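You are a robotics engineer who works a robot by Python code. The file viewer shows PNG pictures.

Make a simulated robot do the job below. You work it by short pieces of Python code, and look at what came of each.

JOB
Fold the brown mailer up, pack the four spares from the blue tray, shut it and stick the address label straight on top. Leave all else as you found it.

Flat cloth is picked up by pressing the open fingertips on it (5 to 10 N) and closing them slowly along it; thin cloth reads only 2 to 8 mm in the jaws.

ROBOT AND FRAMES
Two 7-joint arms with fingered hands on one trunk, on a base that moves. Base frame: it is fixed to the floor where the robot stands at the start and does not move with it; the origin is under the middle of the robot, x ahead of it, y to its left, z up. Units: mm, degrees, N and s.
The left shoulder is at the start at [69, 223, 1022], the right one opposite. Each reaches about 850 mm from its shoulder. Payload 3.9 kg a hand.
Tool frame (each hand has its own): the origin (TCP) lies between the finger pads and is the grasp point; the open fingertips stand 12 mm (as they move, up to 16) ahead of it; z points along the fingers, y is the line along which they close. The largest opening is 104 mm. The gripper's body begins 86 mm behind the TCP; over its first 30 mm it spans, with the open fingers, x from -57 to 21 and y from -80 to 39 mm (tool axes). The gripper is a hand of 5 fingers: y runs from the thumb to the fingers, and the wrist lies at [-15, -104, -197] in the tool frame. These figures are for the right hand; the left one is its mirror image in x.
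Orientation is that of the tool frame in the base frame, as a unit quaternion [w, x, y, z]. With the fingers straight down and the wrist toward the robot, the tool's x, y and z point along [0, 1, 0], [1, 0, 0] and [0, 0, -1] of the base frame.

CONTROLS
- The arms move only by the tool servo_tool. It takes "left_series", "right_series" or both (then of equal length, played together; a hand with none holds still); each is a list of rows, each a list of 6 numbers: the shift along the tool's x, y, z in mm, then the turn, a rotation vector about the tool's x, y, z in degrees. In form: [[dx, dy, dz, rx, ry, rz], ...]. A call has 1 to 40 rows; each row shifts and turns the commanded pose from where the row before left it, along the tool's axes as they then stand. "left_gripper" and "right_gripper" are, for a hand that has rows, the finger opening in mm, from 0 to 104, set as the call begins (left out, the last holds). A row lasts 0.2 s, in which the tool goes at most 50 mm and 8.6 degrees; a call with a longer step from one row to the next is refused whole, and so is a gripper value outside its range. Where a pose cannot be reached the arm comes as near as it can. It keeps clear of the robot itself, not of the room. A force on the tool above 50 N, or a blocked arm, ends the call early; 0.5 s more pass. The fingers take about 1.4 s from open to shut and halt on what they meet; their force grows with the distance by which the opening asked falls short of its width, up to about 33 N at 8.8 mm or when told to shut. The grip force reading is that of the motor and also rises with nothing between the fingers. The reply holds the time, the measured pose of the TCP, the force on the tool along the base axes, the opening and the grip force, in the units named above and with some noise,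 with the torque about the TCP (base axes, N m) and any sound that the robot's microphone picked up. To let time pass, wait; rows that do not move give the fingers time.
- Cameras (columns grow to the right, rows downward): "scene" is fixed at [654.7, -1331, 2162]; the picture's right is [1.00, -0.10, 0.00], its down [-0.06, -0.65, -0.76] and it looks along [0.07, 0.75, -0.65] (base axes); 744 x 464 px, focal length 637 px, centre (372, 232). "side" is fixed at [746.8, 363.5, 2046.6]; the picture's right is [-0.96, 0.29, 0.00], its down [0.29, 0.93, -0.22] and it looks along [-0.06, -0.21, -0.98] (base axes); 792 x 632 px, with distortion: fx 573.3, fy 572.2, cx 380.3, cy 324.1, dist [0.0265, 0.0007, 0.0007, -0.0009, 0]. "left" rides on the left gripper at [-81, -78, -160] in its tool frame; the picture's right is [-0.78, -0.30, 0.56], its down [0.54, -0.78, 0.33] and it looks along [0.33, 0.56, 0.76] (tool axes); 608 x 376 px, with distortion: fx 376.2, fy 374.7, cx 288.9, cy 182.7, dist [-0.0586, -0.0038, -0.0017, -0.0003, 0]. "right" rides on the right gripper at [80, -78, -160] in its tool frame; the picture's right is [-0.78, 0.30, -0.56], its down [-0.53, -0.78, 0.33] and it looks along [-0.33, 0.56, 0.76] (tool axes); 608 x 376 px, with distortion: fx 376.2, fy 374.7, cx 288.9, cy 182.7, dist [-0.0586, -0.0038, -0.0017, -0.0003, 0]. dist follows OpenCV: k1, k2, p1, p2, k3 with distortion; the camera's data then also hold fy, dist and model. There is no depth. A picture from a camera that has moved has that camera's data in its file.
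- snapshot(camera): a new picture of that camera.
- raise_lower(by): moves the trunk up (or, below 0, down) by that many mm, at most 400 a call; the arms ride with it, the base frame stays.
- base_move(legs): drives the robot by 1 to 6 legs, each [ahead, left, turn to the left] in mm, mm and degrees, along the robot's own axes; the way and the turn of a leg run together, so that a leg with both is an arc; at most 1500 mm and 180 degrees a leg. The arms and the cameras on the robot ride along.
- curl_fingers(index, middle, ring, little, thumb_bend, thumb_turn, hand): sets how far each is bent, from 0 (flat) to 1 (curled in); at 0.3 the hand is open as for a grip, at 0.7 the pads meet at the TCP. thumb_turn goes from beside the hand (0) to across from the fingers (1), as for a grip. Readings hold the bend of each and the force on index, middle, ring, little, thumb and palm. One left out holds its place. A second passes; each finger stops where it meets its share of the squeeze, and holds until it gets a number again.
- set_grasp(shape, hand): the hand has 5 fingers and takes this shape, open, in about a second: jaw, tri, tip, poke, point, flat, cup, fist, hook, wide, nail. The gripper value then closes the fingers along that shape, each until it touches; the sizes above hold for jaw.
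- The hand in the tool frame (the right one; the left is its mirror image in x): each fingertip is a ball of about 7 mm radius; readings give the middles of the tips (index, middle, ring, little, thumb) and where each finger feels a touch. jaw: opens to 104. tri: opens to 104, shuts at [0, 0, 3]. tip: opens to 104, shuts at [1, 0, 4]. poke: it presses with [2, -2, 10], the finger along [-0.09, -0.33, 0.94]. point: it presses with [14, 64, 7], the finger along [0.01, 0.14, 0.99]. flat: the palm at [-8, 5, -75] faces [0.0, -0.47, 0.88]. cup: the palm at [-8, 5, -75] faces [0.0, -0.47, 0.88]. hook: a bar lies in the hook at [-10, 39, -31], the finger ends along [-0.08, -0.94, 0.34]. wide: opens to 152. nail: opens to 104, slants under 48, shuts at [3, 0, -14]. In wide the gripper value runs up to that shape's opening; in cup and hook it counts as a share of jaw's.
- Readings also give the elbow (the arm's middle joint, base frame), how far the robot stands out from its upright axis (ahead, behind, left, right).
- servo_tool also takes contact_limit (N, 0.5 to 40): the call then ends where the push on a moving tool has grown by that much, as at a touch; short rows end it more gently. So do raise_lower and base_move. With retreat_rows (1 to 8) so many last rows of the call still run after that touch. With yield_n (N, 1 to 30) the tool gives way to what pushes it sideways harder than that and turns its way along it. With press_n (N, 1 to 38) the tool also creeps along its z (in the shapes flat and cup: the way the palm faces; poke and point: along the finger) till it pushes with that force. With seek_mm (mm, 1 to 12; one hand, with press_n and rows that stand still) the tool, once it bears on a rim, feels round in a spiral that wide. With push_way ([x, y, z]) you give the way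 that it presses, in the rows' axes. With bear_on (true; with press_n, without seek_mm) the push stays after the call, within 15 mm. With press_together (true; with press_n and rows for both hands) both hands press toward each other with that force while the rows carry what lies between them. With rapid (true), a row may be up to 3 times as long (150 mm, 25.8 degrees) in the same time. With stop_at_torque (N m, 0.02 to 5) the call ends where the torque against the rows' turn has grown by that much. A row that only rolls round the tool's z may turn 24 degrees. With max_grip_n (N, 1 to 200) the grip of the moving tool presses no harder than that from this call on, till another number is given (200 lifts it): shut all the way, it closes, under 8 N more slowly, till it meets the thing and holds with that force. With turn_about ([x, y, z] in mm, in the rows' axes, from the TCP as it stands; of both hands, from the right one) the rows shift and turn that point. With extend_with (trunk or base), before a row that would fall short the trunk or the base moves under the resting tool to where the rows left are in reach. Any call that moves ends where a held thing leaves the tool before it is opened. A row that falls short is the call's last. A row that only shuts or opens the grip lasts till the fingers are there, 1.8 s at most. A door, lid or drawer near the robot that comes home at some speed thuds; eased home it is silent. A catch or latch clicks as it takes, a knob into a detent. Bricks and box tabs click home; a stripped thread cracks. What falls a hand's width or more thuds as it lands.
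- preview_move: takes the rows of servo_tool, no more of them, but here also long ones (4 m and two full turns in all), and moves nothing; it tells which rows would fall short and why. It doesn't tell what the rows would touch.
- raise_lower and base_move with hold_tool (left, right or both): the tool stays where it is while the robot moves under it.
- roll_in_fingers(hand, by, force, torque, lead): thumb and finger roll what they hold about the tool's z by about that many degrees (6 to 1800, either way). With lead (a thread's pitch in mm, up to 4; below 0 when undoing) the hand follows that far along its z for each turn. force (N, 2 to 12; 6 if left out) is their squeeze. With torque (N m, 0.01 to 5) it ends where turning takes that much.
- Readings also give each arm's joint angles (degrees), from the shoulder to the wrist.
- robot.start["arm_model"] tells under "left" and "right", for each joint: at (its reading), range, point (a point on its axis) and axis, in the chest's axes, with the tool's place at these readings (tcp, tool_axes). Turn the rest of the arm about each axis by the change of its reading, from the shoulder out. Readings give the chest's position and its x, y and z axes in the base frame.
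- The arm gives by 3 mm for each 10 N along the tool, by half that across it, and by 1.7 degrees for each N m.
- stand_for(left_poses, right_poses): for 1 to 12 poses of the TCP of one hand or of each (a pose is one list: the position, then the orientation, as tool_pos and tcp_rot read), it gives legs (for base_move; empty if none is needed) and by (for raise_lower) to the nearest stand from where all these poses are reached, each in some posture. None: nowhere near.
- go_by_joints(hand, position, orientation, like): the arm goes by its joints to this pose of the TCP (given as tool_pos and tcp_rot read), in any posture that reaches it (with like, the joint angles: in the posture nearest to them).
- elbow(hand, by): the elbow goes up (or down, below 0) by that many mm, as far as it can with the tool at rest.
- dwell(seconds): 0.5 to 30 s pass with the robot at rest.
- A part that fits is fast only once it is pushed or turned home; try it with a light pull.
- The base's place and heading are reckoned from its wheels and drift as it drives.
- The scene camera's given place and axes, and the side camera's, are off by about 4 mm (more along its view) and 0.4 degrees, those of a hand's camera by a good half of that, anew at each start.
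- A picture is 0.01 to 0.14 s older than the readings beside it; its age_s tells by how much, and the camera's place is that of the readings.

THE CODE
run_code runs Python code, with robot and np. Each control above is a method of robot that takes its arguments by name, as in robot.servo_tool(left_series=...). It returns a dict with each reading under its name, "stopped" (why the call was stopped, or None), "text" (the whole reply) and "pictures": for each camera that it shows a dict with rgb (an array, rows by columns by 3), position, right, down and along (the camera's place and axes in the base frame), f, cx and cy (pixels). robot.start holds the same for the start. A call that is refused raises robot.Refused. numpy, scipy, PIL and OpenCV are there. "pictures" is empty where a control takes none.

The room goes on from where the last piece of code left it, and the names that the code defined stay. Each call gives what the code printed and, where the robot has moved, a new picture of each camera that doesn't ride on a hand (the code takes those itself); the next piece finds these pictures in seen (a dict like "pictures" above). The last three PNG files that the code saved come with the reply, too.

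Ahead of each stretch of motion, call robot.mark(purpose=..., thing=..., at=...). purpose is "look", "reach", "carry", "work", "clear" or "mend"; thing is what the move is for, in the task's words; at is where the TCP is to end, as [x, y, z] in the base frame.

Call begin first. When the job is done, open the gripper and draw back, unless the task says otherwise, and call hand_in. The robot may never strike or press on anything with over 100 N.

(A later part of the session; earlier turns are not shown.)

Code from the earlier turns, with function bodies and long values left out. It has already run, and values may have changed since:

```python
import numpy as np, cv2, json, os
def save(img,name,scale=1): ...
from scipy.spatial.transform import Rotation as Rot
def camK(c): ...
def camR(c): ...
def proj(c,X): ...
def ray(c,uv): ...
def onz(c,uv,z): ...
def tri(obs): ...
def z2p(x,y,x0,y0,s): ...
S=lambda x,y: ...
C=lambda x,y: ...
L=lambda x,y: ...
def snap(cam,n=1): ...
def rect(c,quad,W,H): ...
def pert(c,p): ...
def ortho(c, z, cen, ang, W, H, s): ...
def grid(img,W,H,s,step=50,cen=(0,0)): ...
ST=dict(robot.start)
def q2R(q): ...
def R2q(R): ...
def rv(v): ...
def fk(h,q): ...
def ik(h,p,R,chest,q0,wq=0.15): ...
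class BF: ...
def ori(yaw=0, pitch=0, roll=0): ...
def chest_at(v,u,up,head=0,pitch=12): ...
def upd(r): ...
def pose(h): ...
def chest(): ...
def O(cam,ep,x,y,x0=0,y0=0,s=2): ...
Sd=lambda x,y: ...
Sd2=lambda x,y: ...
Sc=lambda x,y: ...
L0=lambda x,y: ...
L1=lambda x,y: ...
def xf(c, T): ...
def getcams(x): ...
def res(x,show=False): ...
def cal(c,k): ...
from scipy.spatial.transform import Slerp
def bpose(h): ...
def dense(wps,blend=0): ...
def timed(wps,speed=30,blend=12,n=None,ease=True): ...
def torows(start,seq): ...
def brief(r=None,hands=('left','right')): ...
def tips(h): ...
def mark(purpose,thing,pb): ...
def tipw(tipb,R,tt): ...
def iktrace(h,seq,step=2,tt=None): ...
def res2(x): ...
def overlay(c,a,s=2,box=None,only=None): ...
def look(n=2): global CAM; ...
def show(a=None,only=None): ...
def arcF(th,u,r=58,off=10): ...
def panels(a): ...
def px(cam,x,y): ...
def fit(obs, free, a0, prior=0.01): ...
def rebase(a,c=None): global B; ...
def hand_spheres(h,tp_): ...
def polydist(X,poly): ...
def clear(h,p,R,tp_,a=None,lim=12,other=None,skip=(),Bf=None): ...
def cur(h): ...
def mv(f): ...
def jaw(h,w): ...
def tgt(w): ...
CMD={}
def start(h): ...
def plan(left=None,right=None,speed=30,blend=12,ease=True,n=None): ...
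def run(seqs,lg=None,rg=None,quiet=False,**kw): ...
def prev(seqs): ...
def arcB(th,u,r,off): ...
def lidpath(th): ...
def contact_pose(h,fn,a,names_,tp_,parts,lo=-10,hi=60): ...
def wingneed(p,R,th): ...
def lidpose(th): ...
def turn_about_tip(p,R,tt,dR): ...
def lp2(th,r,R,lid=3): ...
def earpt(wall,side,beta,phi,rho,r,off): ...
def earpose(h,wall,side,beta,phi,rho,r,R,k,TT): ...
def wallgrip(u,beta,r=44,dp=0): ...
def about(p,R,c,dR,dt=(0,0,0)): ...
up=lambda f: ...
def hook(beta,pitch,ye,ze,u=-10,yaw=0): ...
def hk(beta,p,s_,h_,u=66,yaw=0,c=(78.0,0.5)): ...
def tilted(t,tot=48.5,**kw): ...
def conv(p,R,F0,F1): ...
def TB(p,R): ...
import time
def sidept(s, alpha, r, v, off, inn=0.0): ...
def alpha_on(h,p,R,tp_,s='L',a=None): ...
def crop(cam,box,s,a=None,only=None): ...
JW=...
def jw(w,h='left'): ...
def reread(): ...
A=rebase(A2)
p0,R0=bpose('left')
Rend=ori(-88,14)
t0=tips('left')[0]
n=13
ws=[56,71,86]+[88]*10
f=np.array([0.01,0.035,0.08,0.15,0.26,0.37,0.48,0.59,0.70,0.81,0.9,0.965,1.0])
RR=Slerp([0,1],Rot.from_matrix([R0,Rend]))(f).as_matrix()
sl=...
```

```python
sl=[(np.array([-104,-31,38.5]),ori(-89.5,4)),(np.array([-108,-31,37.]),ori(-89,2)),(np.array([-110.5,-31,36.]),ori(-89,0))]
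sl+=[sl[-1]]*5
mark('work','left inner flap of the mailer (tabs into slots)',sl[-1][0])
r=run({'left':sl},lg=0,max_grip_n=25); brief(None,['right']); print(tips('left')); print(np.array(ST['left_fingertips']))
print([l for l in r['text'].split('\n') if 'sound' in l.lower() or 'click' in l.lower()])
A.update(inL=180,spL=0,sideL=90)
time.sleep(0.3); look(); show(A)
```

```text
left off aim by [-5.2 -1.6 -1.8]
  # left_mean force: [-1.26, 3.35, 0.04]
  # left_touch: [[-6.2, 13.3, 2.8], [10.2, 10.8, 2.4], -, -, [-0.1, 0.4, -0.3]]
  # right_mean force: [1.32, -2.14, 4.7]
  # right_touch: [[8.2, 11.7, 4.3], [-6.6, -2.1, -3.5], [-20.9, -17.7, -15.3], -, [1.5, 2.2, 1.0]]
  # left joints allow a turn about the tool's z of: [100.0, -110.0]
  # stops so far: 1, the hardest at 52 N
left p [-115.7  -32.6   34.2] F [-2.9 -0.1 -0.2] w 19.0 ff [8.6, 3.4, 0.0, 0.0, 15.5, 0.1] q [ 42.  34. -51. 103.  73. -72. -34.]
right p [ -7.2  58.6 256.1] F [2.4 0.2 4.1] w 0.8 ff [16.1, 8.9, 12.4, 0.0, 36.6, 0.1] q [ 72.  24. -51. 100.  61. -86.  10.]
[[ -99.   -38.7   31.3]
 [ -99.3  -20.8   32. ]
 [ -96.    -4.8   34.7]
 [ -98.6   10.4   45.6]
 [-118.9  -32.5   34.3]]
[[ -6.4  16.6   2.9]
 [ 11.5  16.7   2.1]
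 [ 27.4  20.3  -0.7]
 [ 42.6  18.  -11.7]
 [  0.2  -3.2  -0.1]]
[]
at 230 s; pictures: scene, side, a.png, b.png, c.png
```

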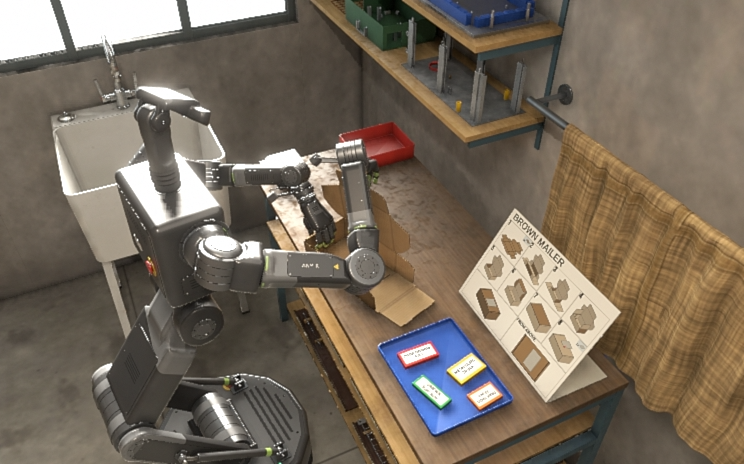

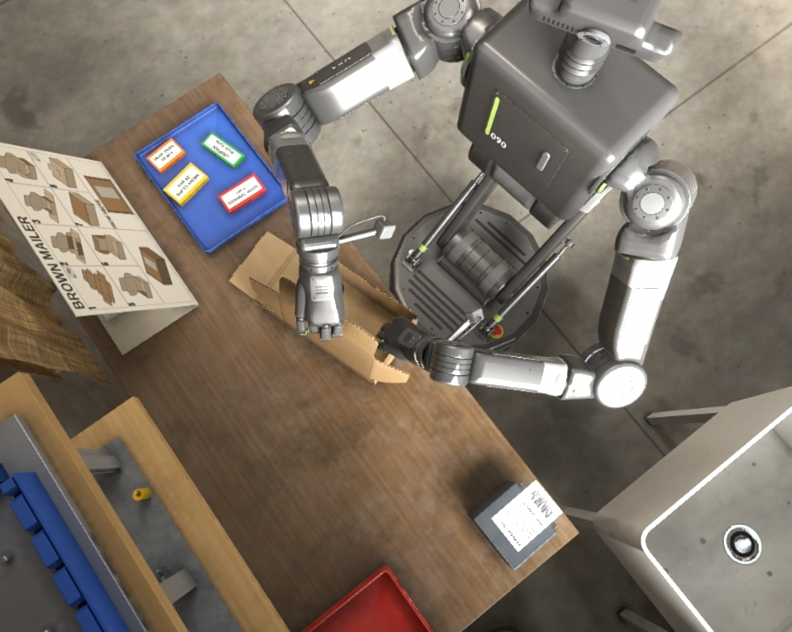

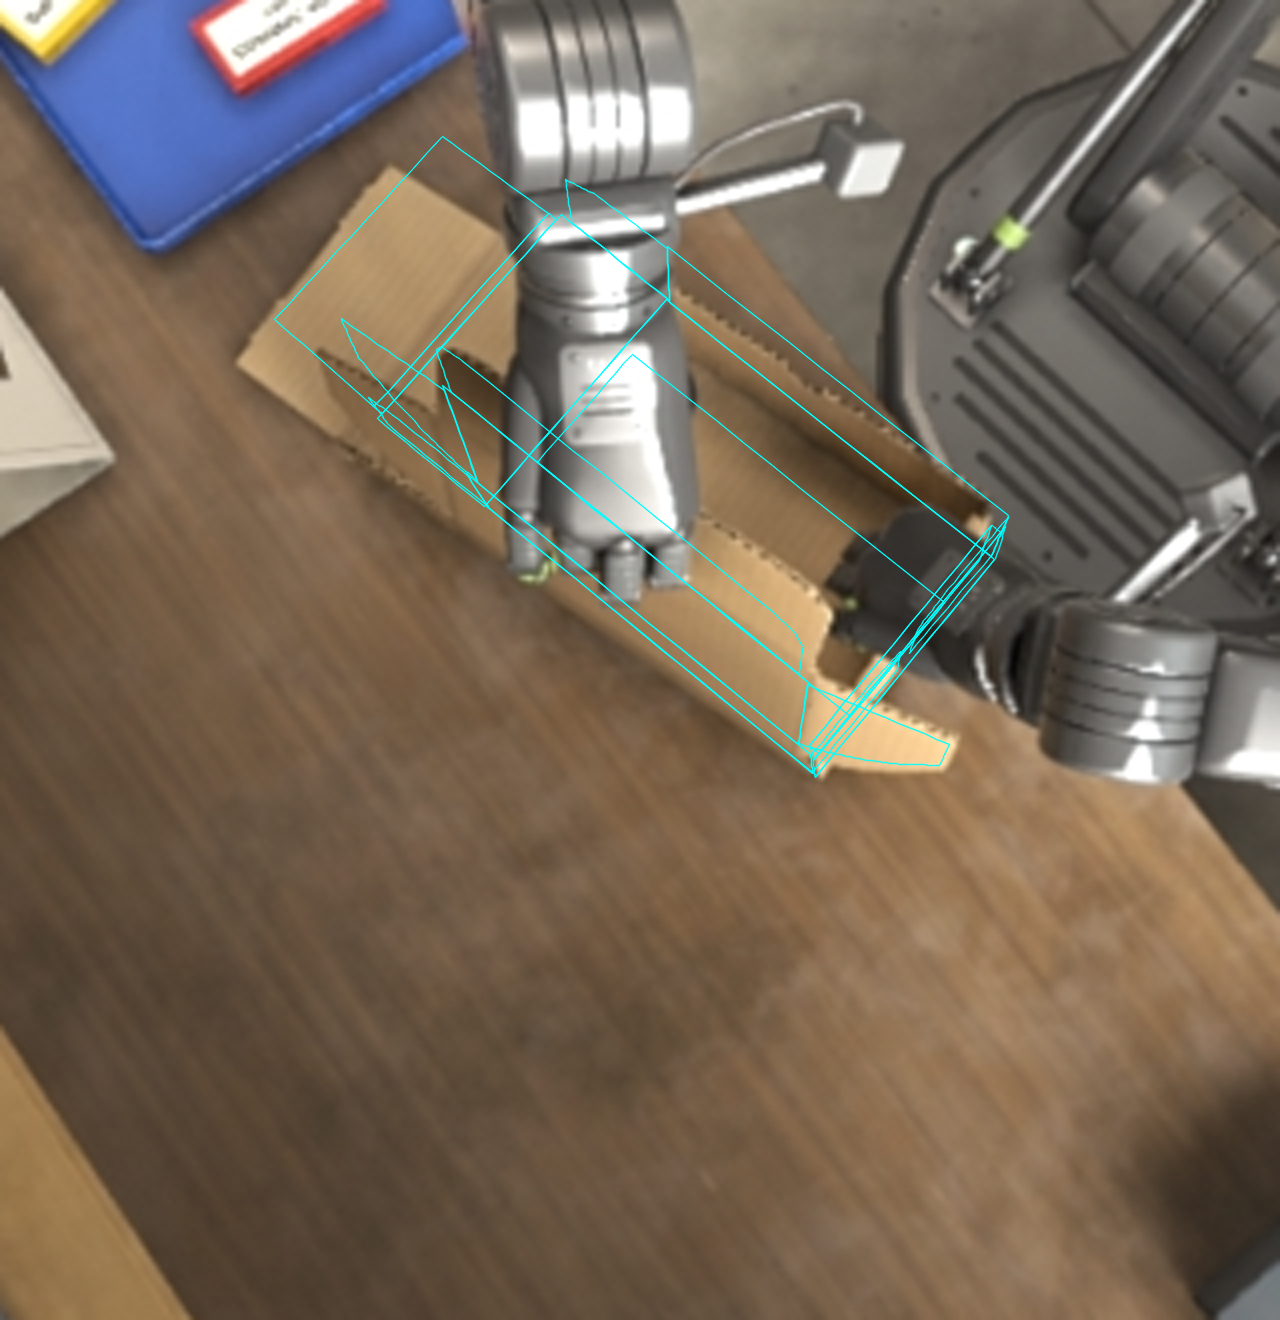

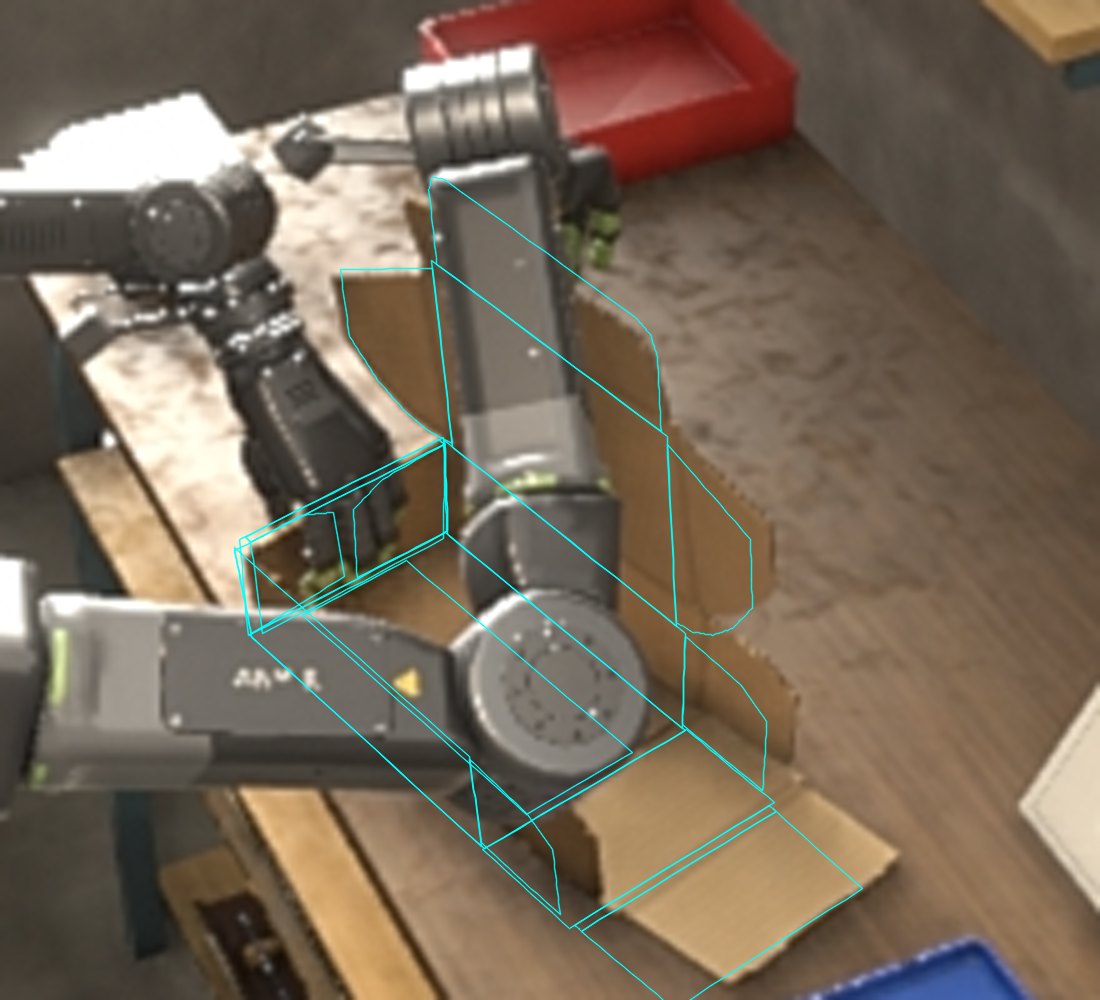

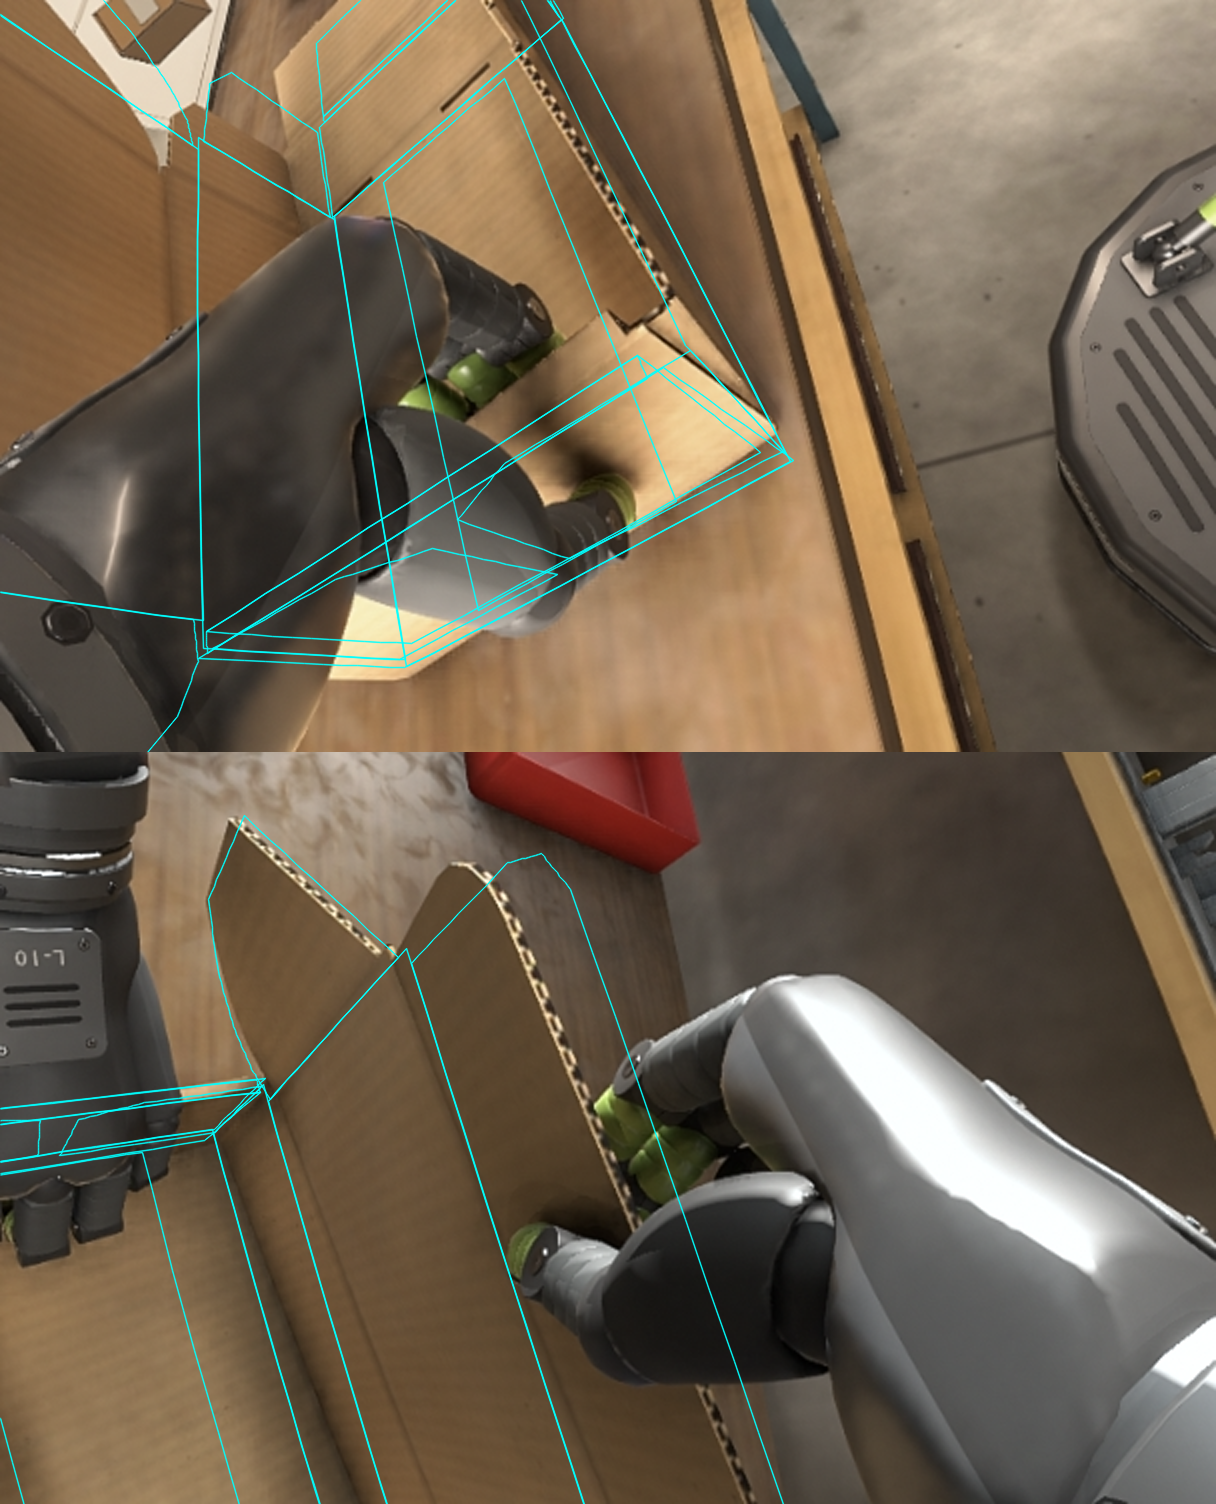

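```python
print(r['text'])
look(6)
save(crop('right',(40,130,170,240),9),'a.png')
save(crop('left',(250,110,420,290),6),'b.png')
save(crop('scene',(295,215,365,265),16),'c.png')
```

```text
time_s: 229.9
left_tool_pos: [624.5, 165.8, 857.9]
left_tcp_rot: [0.0, 0.953, 0.303, -0.004]
left_wrist_force: [-1.7, 2.3, -0.2]
left_mean force: [-1.26, 3.35, 0.04]
left_torque: [0.0, 0.02, 0.06]
left_gripper_width: 19.0
left_finger_force: 25.3
left_shape: jaw
left_bend: [0.63, 0.64, 0.61, 0.63, 0.78, 1.0]
left_finger forces: [8.6, 3.4, 0.0, 0.0, 15.5, 0.1]
left_fingertips: [[-6.4, 16.6, 2.9], [11.5, 16.7, 2.1], [27.4, 20.3, -0.7], [42.6, 18.0, -11.7], [0.2, -3.2, -0.1]]
left_touch: [[-6.2, 13.3, 2.8], [10.2, 10.8, 2.4], -, -, [-0.1, 0.4, -0.3]]
left_joint angles: [41.9, 33.7, -50.8, 102.9, 72.6, -72.2, -33.6]
left_elbow: [295.7, 353.4, 1001.1]
right_tool_pos: [760.9, 127.0, 1079.8]
right_tcp_rot: [0.054, 0.098, 0.994, 0.014]
right_wrist_force: [1.5, -1.9, 4.1]
right_mean force: [1.32, -2.14, 4.7]
right_torque: [-0.01, 0.15, 0.29]
right_gripper_width: 0.8
right_finger_force: 37.4
right_shape: fingers
right_bend: [0.68, 0.74, 0.8, 0.6, 0.74, 0.98]
right_finger forces: [16.1, 8.9, 12.4, 0.0, 36.6, 0.1]
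right_fingertips: [[5.5, 14.9, -0.3], [-10.0, 4.3, -9.5], [-26.4, -12.1, -20.5], [-43.3, 23.2, -12.2], [5.5, -1.1, 0.9]]
right_touch: [[8.2, 11.7, 4.3], [-6.6, -2.1, -3.5], [-20.9, -17.7, -15.3], -, [1.5, 2.2, 1.0]]
right_joint angles: [71.9, 23.7, -50.9, 100.2, 60.9, -85.5, 10.2]
right_elbow: [735.6, -240.7, 1117.3]
left joints allow a turn about the tool's z of: [100.0, -110.0]
trunk travel left (down, up): [-320.0, 71.0]
robot x, y, heading: [304.3, -86.9, 28.3]
stands out: [573.0, 355.0, 471.0, 415.0]
chest position: [281.1, -100.0, 1205.9]
chest axes: [[0.8777, 0.4787, -0.0212], [-0.4788, 0.8779, -0.0004], [0.0184, 0.0105, 0.9998]]
stops so far: 1, the hardest at 52 N
at 230 s; pictures: a.png, b.png, c.png
```

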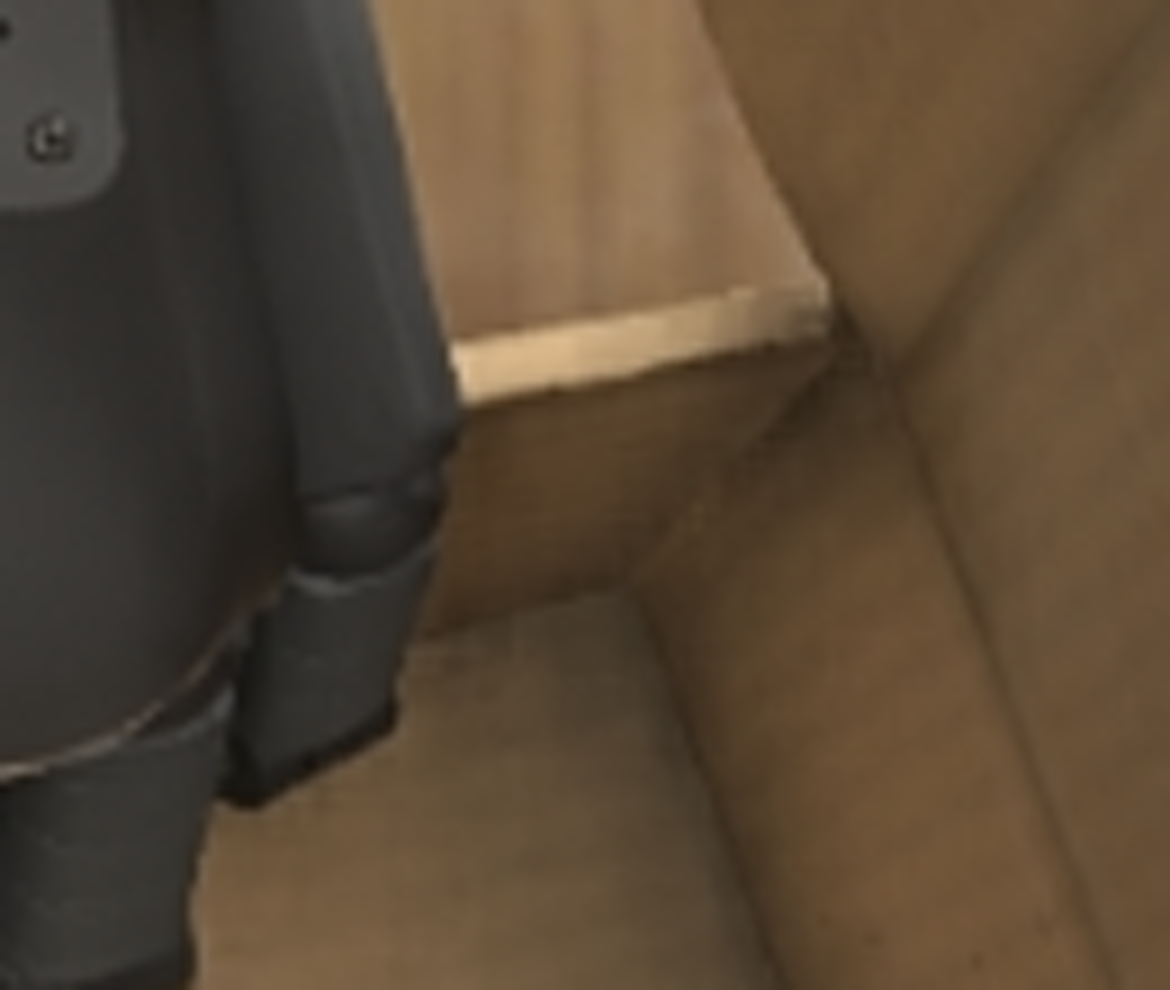

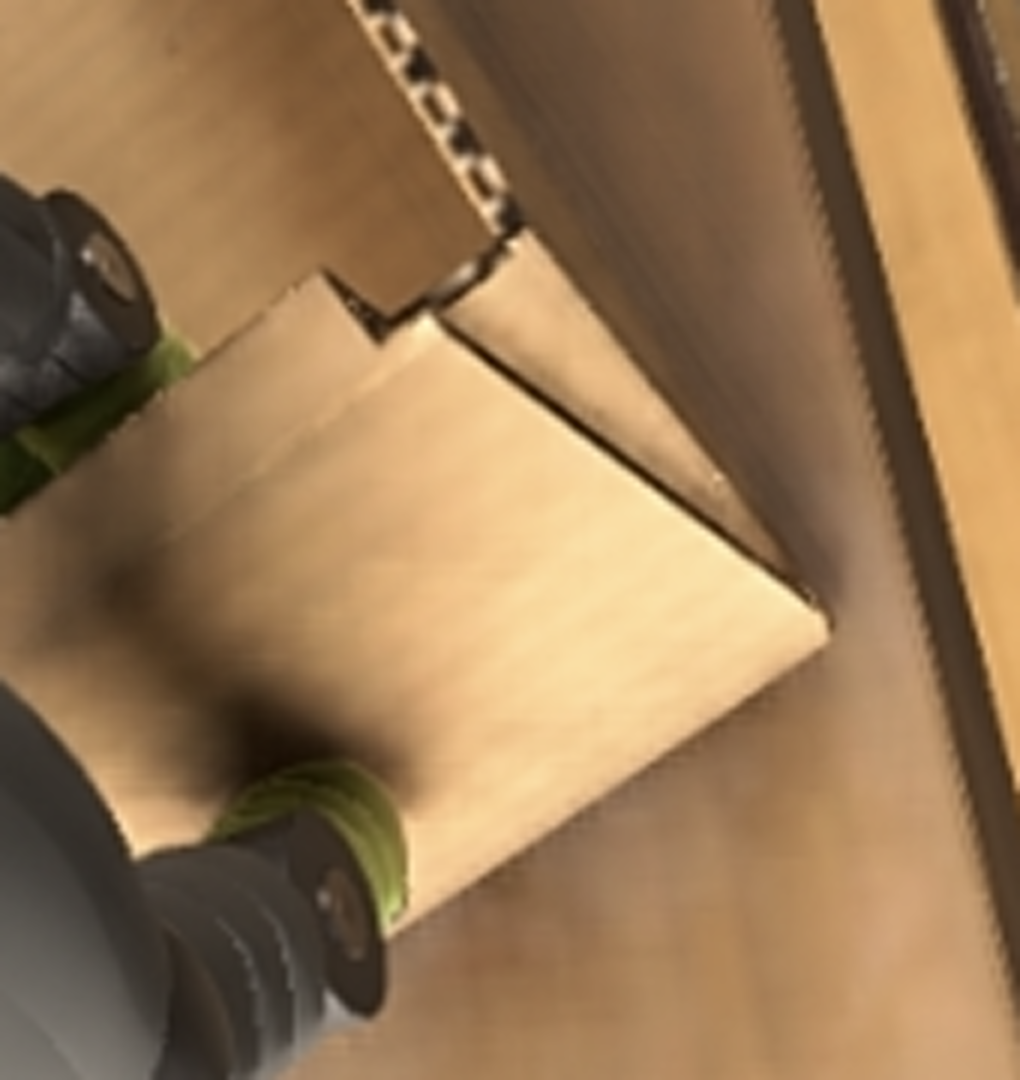

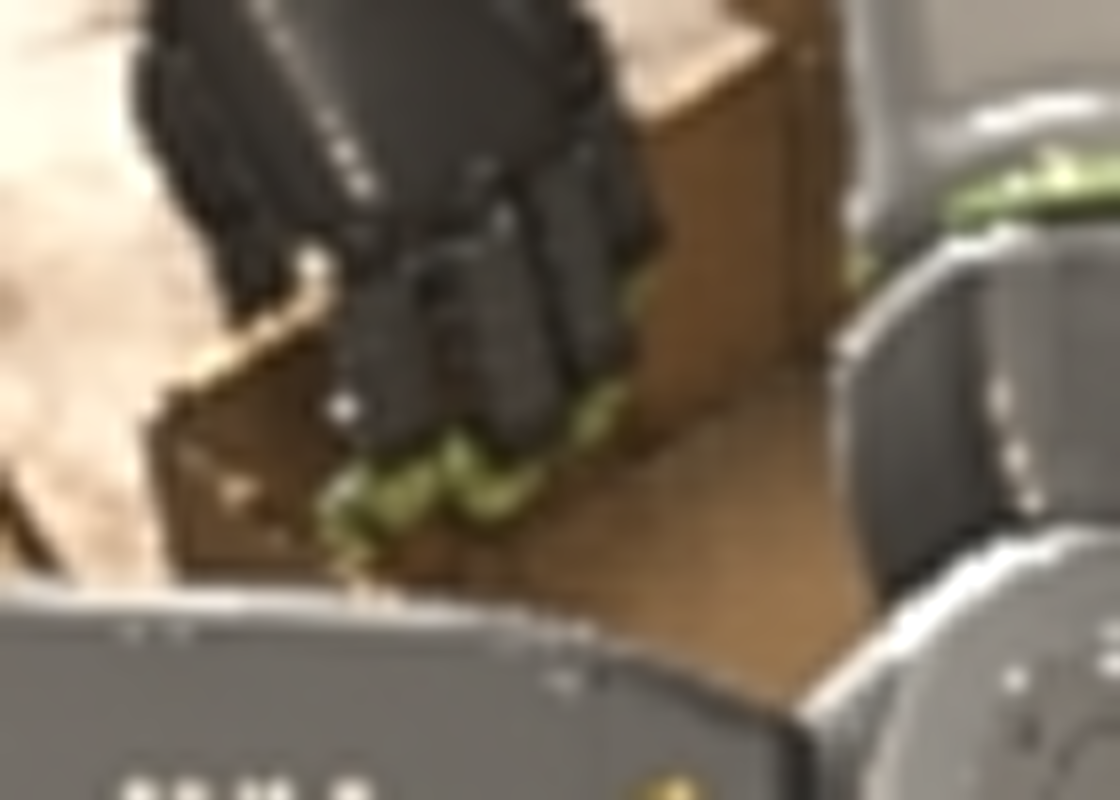

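```python
p,R=start('left')
sl=[(p+[-1.5,0,0],R),(p+[-3,0,0],R)]+[(p+[-3,0,0],R)]*4
mark('work','left inner flap of the mailer (tabs into slots)',sl[-1][0])
r=run({'left':sl},lg=0,max_grip_n=200); brief(None,['right']); print(np.array(ST['left_fingertips']),ST['left_finger_force'])
time.sleep(0.2); look(4)
save(crop('right',(40,130,170,240),9),'a.png')
save(crop('left',(250,110,420,290),6),'b.png')
```

```text
left off aim by [-2.6 -1.  -1.4]
  # left_mean force: [-0.04, 2.26, 0.15]
  # left_touch: [[-6.0, 12.0, 3.4], [10.0, 10.9, 3.1], [26.9, 9.3, -1.5], -, [0.3, 2.7, -0.2]]
  # right_mean force: [0.68, -2.22, 4.64]
  # right_touch: [[8.0, 12.6, 3.9], [-5.9, -1.9, -3.4], [-20.6, -18.8, -15.0], -, [2.5, 1.4, 1.1]]
  # left joints allow a turn about the tool's z of: [110.0, -130.0]
  # stops so far: 1, the hardest at 52 N
left p [-116.1  -32.    34.6] F [-1.5  1.  -0.6] w 13.6 ff [12.8, 7.6, 2.2, 0.0, 24.5, 0.0] q [ 42.  34. -51. 103.  73. -72. -34.]
right p [ -6.9  58.7 256. ] F [1.9 0.5 5.4] w 0.8 ff [17.2, 9.1, 10.9, 0.1, 36.3, 0.0] q [ 72.  24. -51. 100.  61. -86.  10.]
[[ -4.5  15.7   3.7]
 [  9.8  14.7   2.9]
 [ 26.7  15.5  -0.5]
 [ 43.6  15.7 -12.5]
 [ -1.   -3.3   0.3]] 32.6
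at 231 s; pictures: scene, side, a.png, b.png
```

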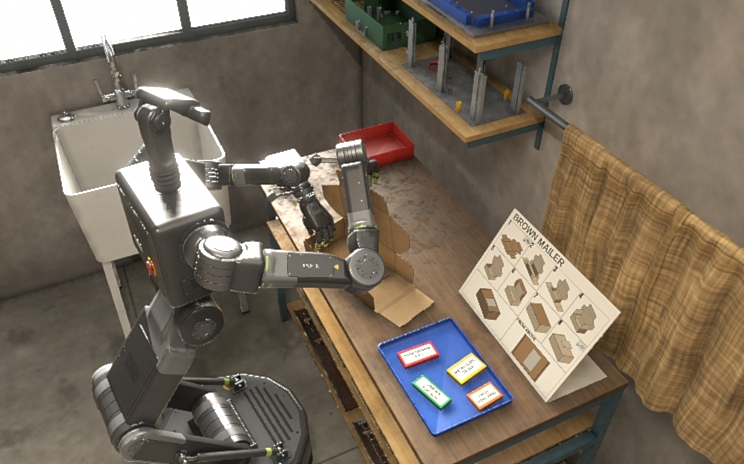

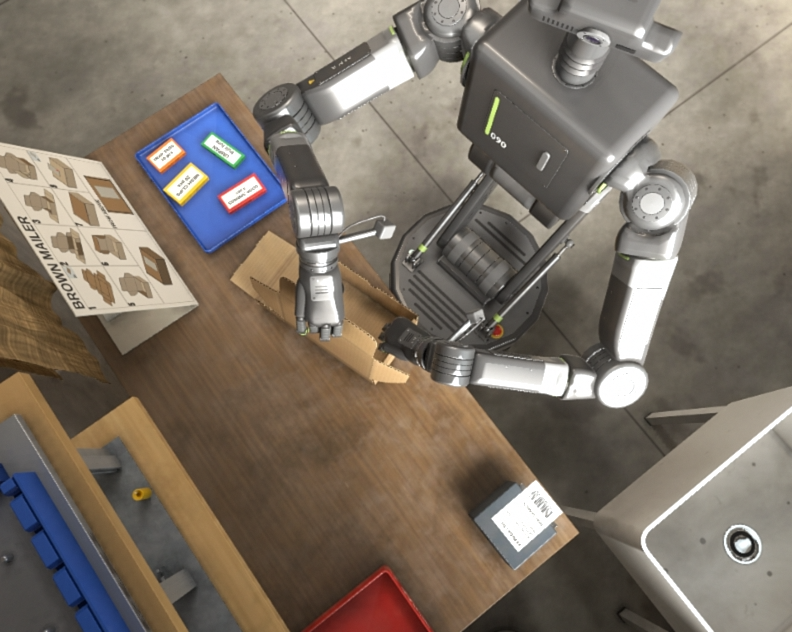

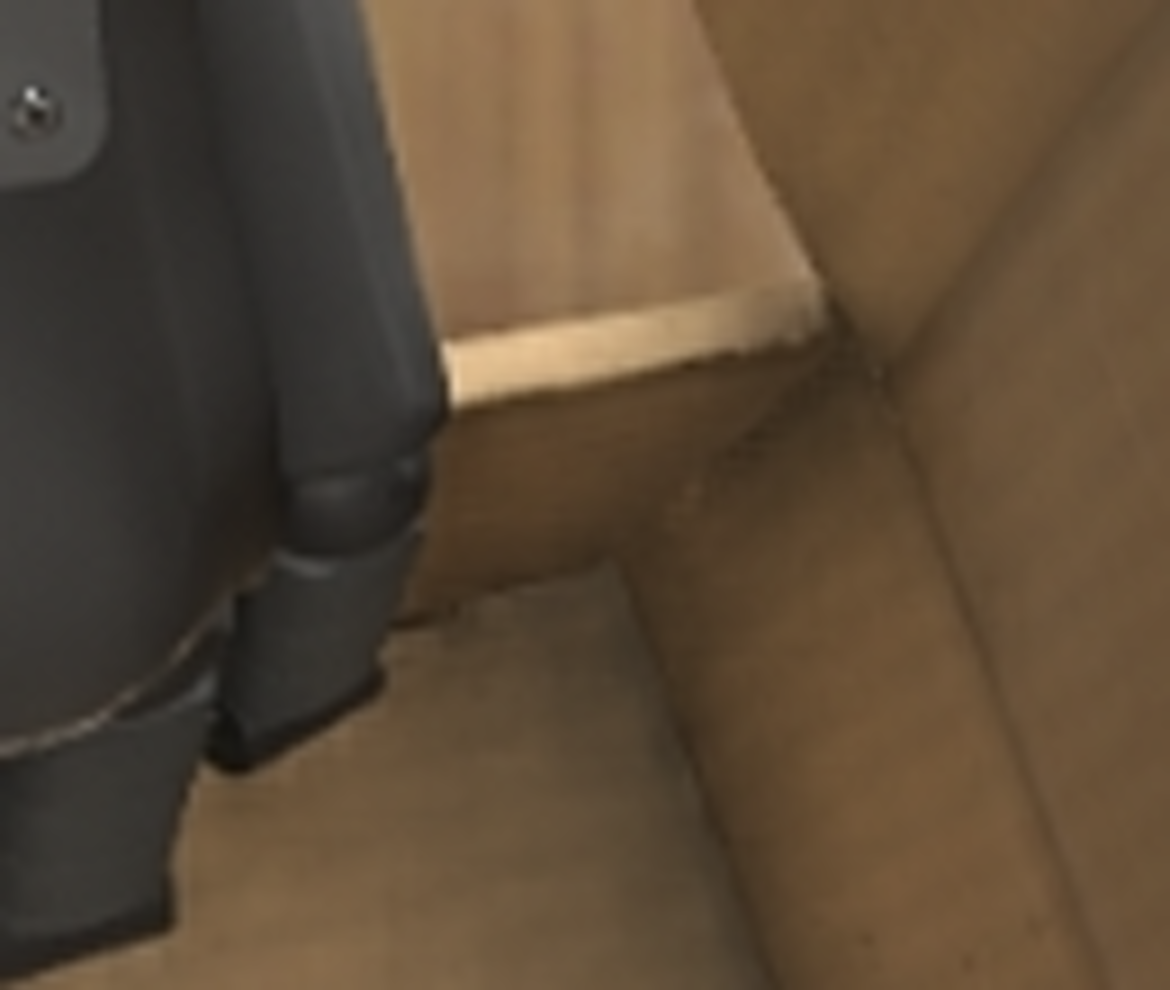

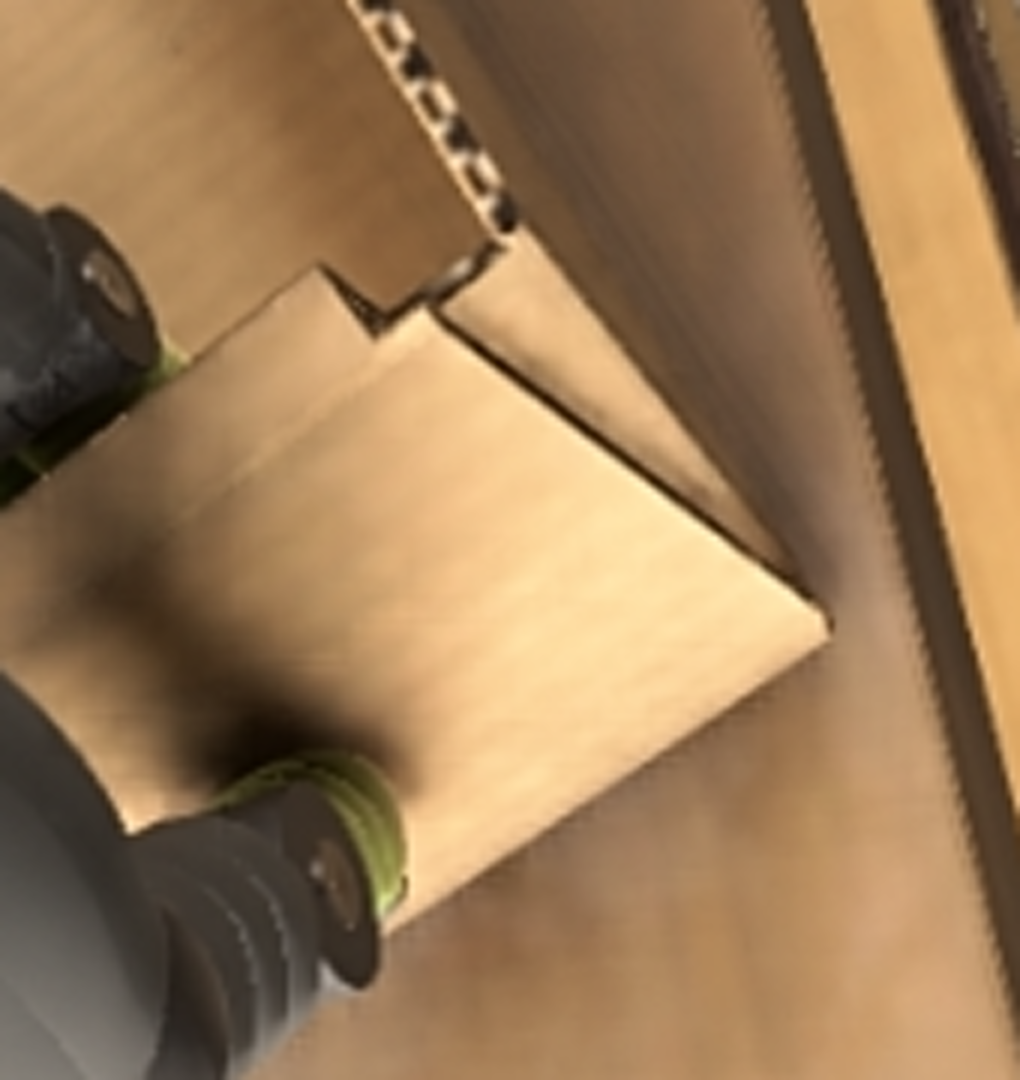

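```python
p,R=bpose('left'); CMD_l=start('left')
sl=[(CMD_l[0]+[2,0,0],CMD_l[1]),(CMD_l[0]+[4,0,0],CMD_l[1])]+[(CMD_l[0]+[4,0,0],CMD_l[1])]*2
mark('work','left inner flap of the mailer (check that it holds)',sl[-1][0])
r=run({'left':sl},lg=30); brief(None,['right']); print(np.array(ST['left_fingertips']),ST['left_finger_force'])
time.sleep(0.5); look(4)
save(crop('right',(40,130,170,240),9),'a.png')
save(crop('left',(250,110,420,290),6),'b.png')
```

```text
# left_mean force: [-0.57, 0.0, 0.83]
  # left_touch: [-, -, [27.0, 19.6, 2.0], -, -]
  # right_mean force: [0.95, -1.74, 4.78]
  # right_touch: [[7.6, 11.7, 4.5], [-6.1, -2.3, -1.9], [-21.2, -17.7, -14.9], -, [1.8, 1.2, 1.0]]
  # left joints allow a turn about the tool's z of: [100.0, -120.0]
  # stops so far: 1, the hardest at 52 N
left p [-110.1  -33.    35.7] F [0.4 0.3 1.3] w 37.2 ff [0.0, 0.1, 1.0, 0.0, 0.0, 0.0] q [ 42.  33. -51. 103.  73. -72. -34.]
right p [ -6.5  59.1 255.9] F [2.1 0.  3.7] w 0.8 ff [19.3, 9.6, 7.2, 0.1, 35.2, 0.1] q [ 72.  24. -51. 100.  61. -86.  11.]
[[ -5.2  27.9   4.2]
 [ 10.9  28.2   4.3]
 [ 27.   24.2   0.1]
 [ 42.6  25.4 -11.7]
 [ -0.4 -25.1   3.4]] 0.0
at 233 s; pictures: scene, side, a.png, b.png
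```

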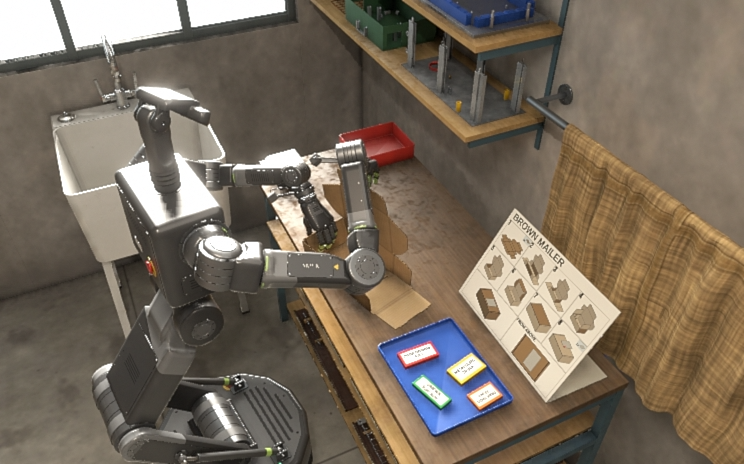

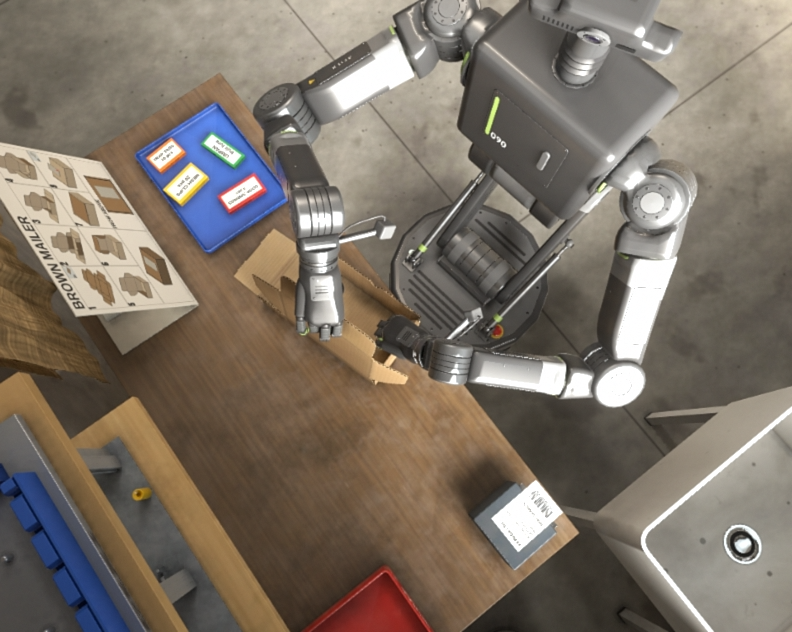

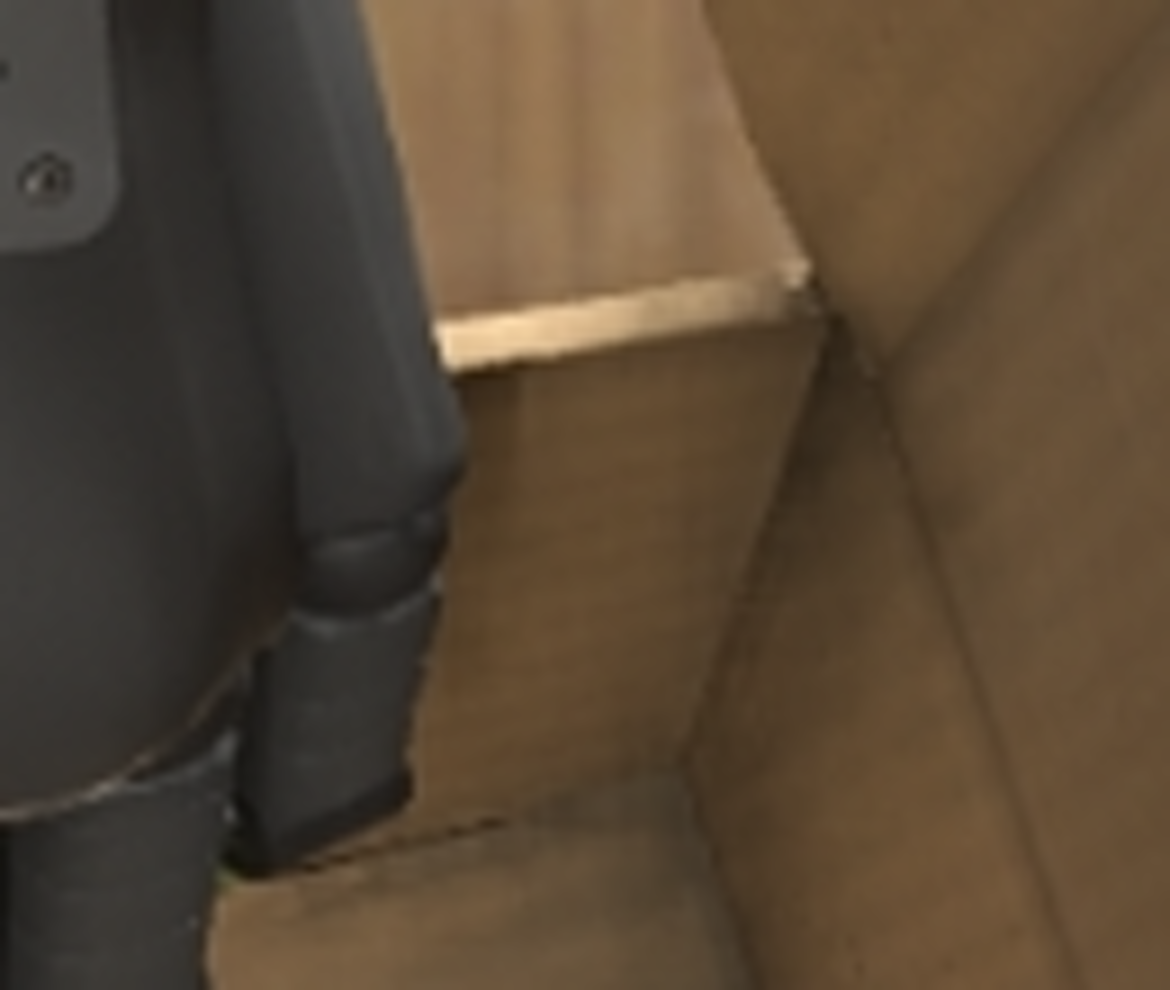

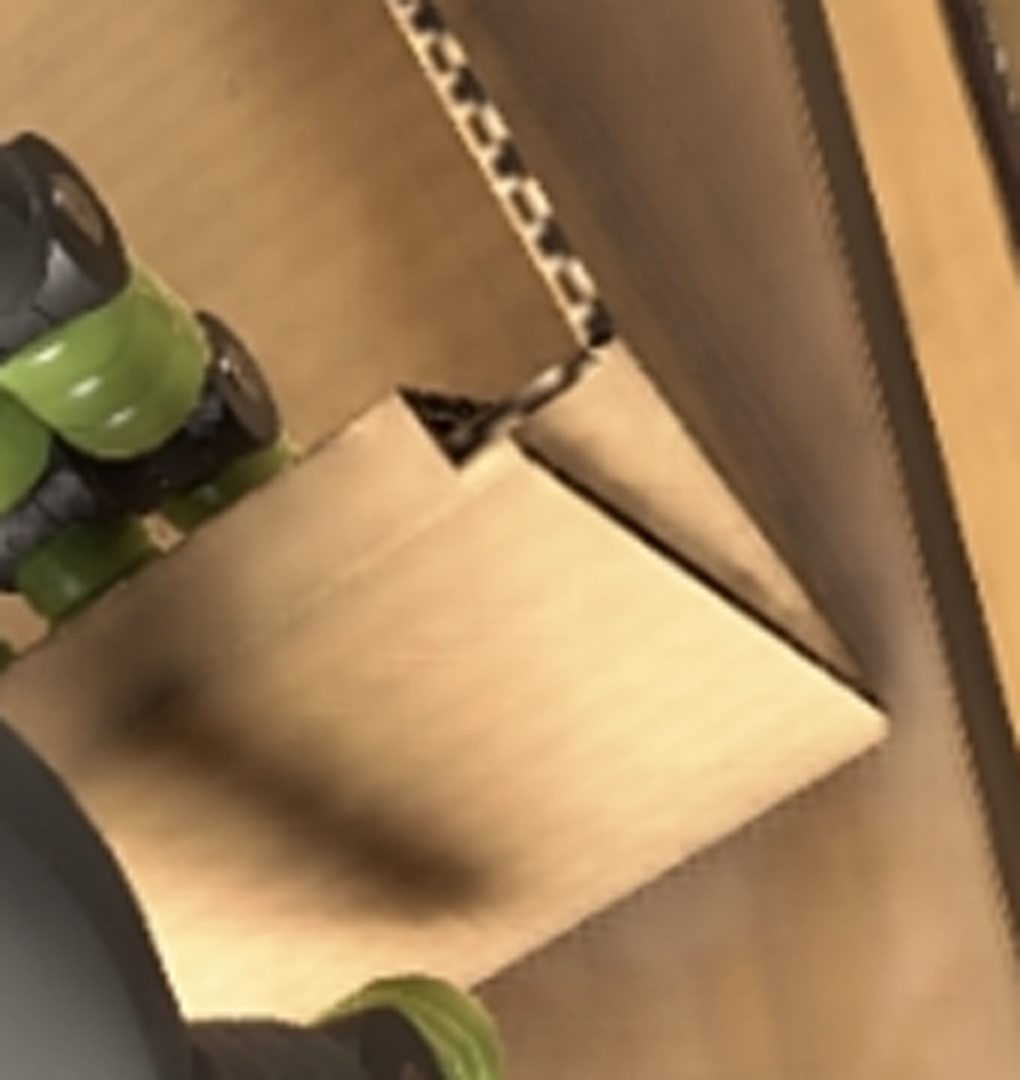

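```python
p,R=start('left'); print(p,bpose('left')[0])
for z in(26,22,18,15):
    print(z,clear('left',np.array([-121,-33,z]),R,jw(8),{**A,'sideL':90,'inL':180,'spL':0},lim=6,skip=('frontL','backL')))
off=p-bpose('left')[0]
sl=plan(left=[(np.array([-115,-31,17.])+off,R)],n=4)
mark('mend','left inner flap of the mailer (tabs into slots)',sl['left'][-1][0])
r=run(sl,contact_limit=8); print(tips('left'))
```

```text
[-109.5  -31.    36. ] [-110.1  -33.    35.7]
26 {'ring_tip/inL': -7, 'index_tip/inL': -7, 'middle_tip/inL': -7, 'little_tip/inL': -6, 'ring_tip/sideL': -1, 'index_tip/sideL': -1}
22 {'ring_tip/inL': -7, 'index_tip/inL': -7, 'middle_tip/inL': -7, 'little_tip/inL': -6, 'ring_tip/sideL': -1, 'index_tip/sideL': -1}
18 {'ring_tip/inL': -7, 'index_tip/inL': -7, 'middle_tip/inL': -7, 'little_tip/inL': -6, 'ring_tip/sideL': -1, 'index_tip/sideL': -1}
15 {'ring_tip/inL': -7, 'index_tip/inL': -7, 'middle_tip/inL': -7, 'little_tip/inL': -6, 'little/spineL': -2, 'little/inL': -2}
left off aim by [-1.9 -2.9 -0.1]
  # left_touch: [[-5.8, 18.1, 5.0], [10.6, 18.0, 6.1], -, -, -]
  # right_touch: [[7.5, 11.8, 3.8], [-5.6, -1.5, -2.0], [-20.8, -17.9, -15.3], -, [2.1, 2.2, 1.0]]
  # left joints allow a turn about the tool's z of: [160.0, -130.0]
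  # stops so far: 1, the hardest at 52 N
left p [-116.3  -31.9   17.1] F [ 2.  -0.4  1.6] w 31.1 ff [1.8, 0.5, 0.0, 0.0, 0.0, 0.0] q [ 40.  34. -51. 101.  72. -70. -36.]
[[ -93.1  -36.9   13.4]
 [ -91.8  -21.3   13.2]
 [ -94.6   -3.9   16. ]
 [ -91.6   11.2   28.5]
 [-139.3  -32.3   14.6]]
at 234 s; pictures: scene, side
```

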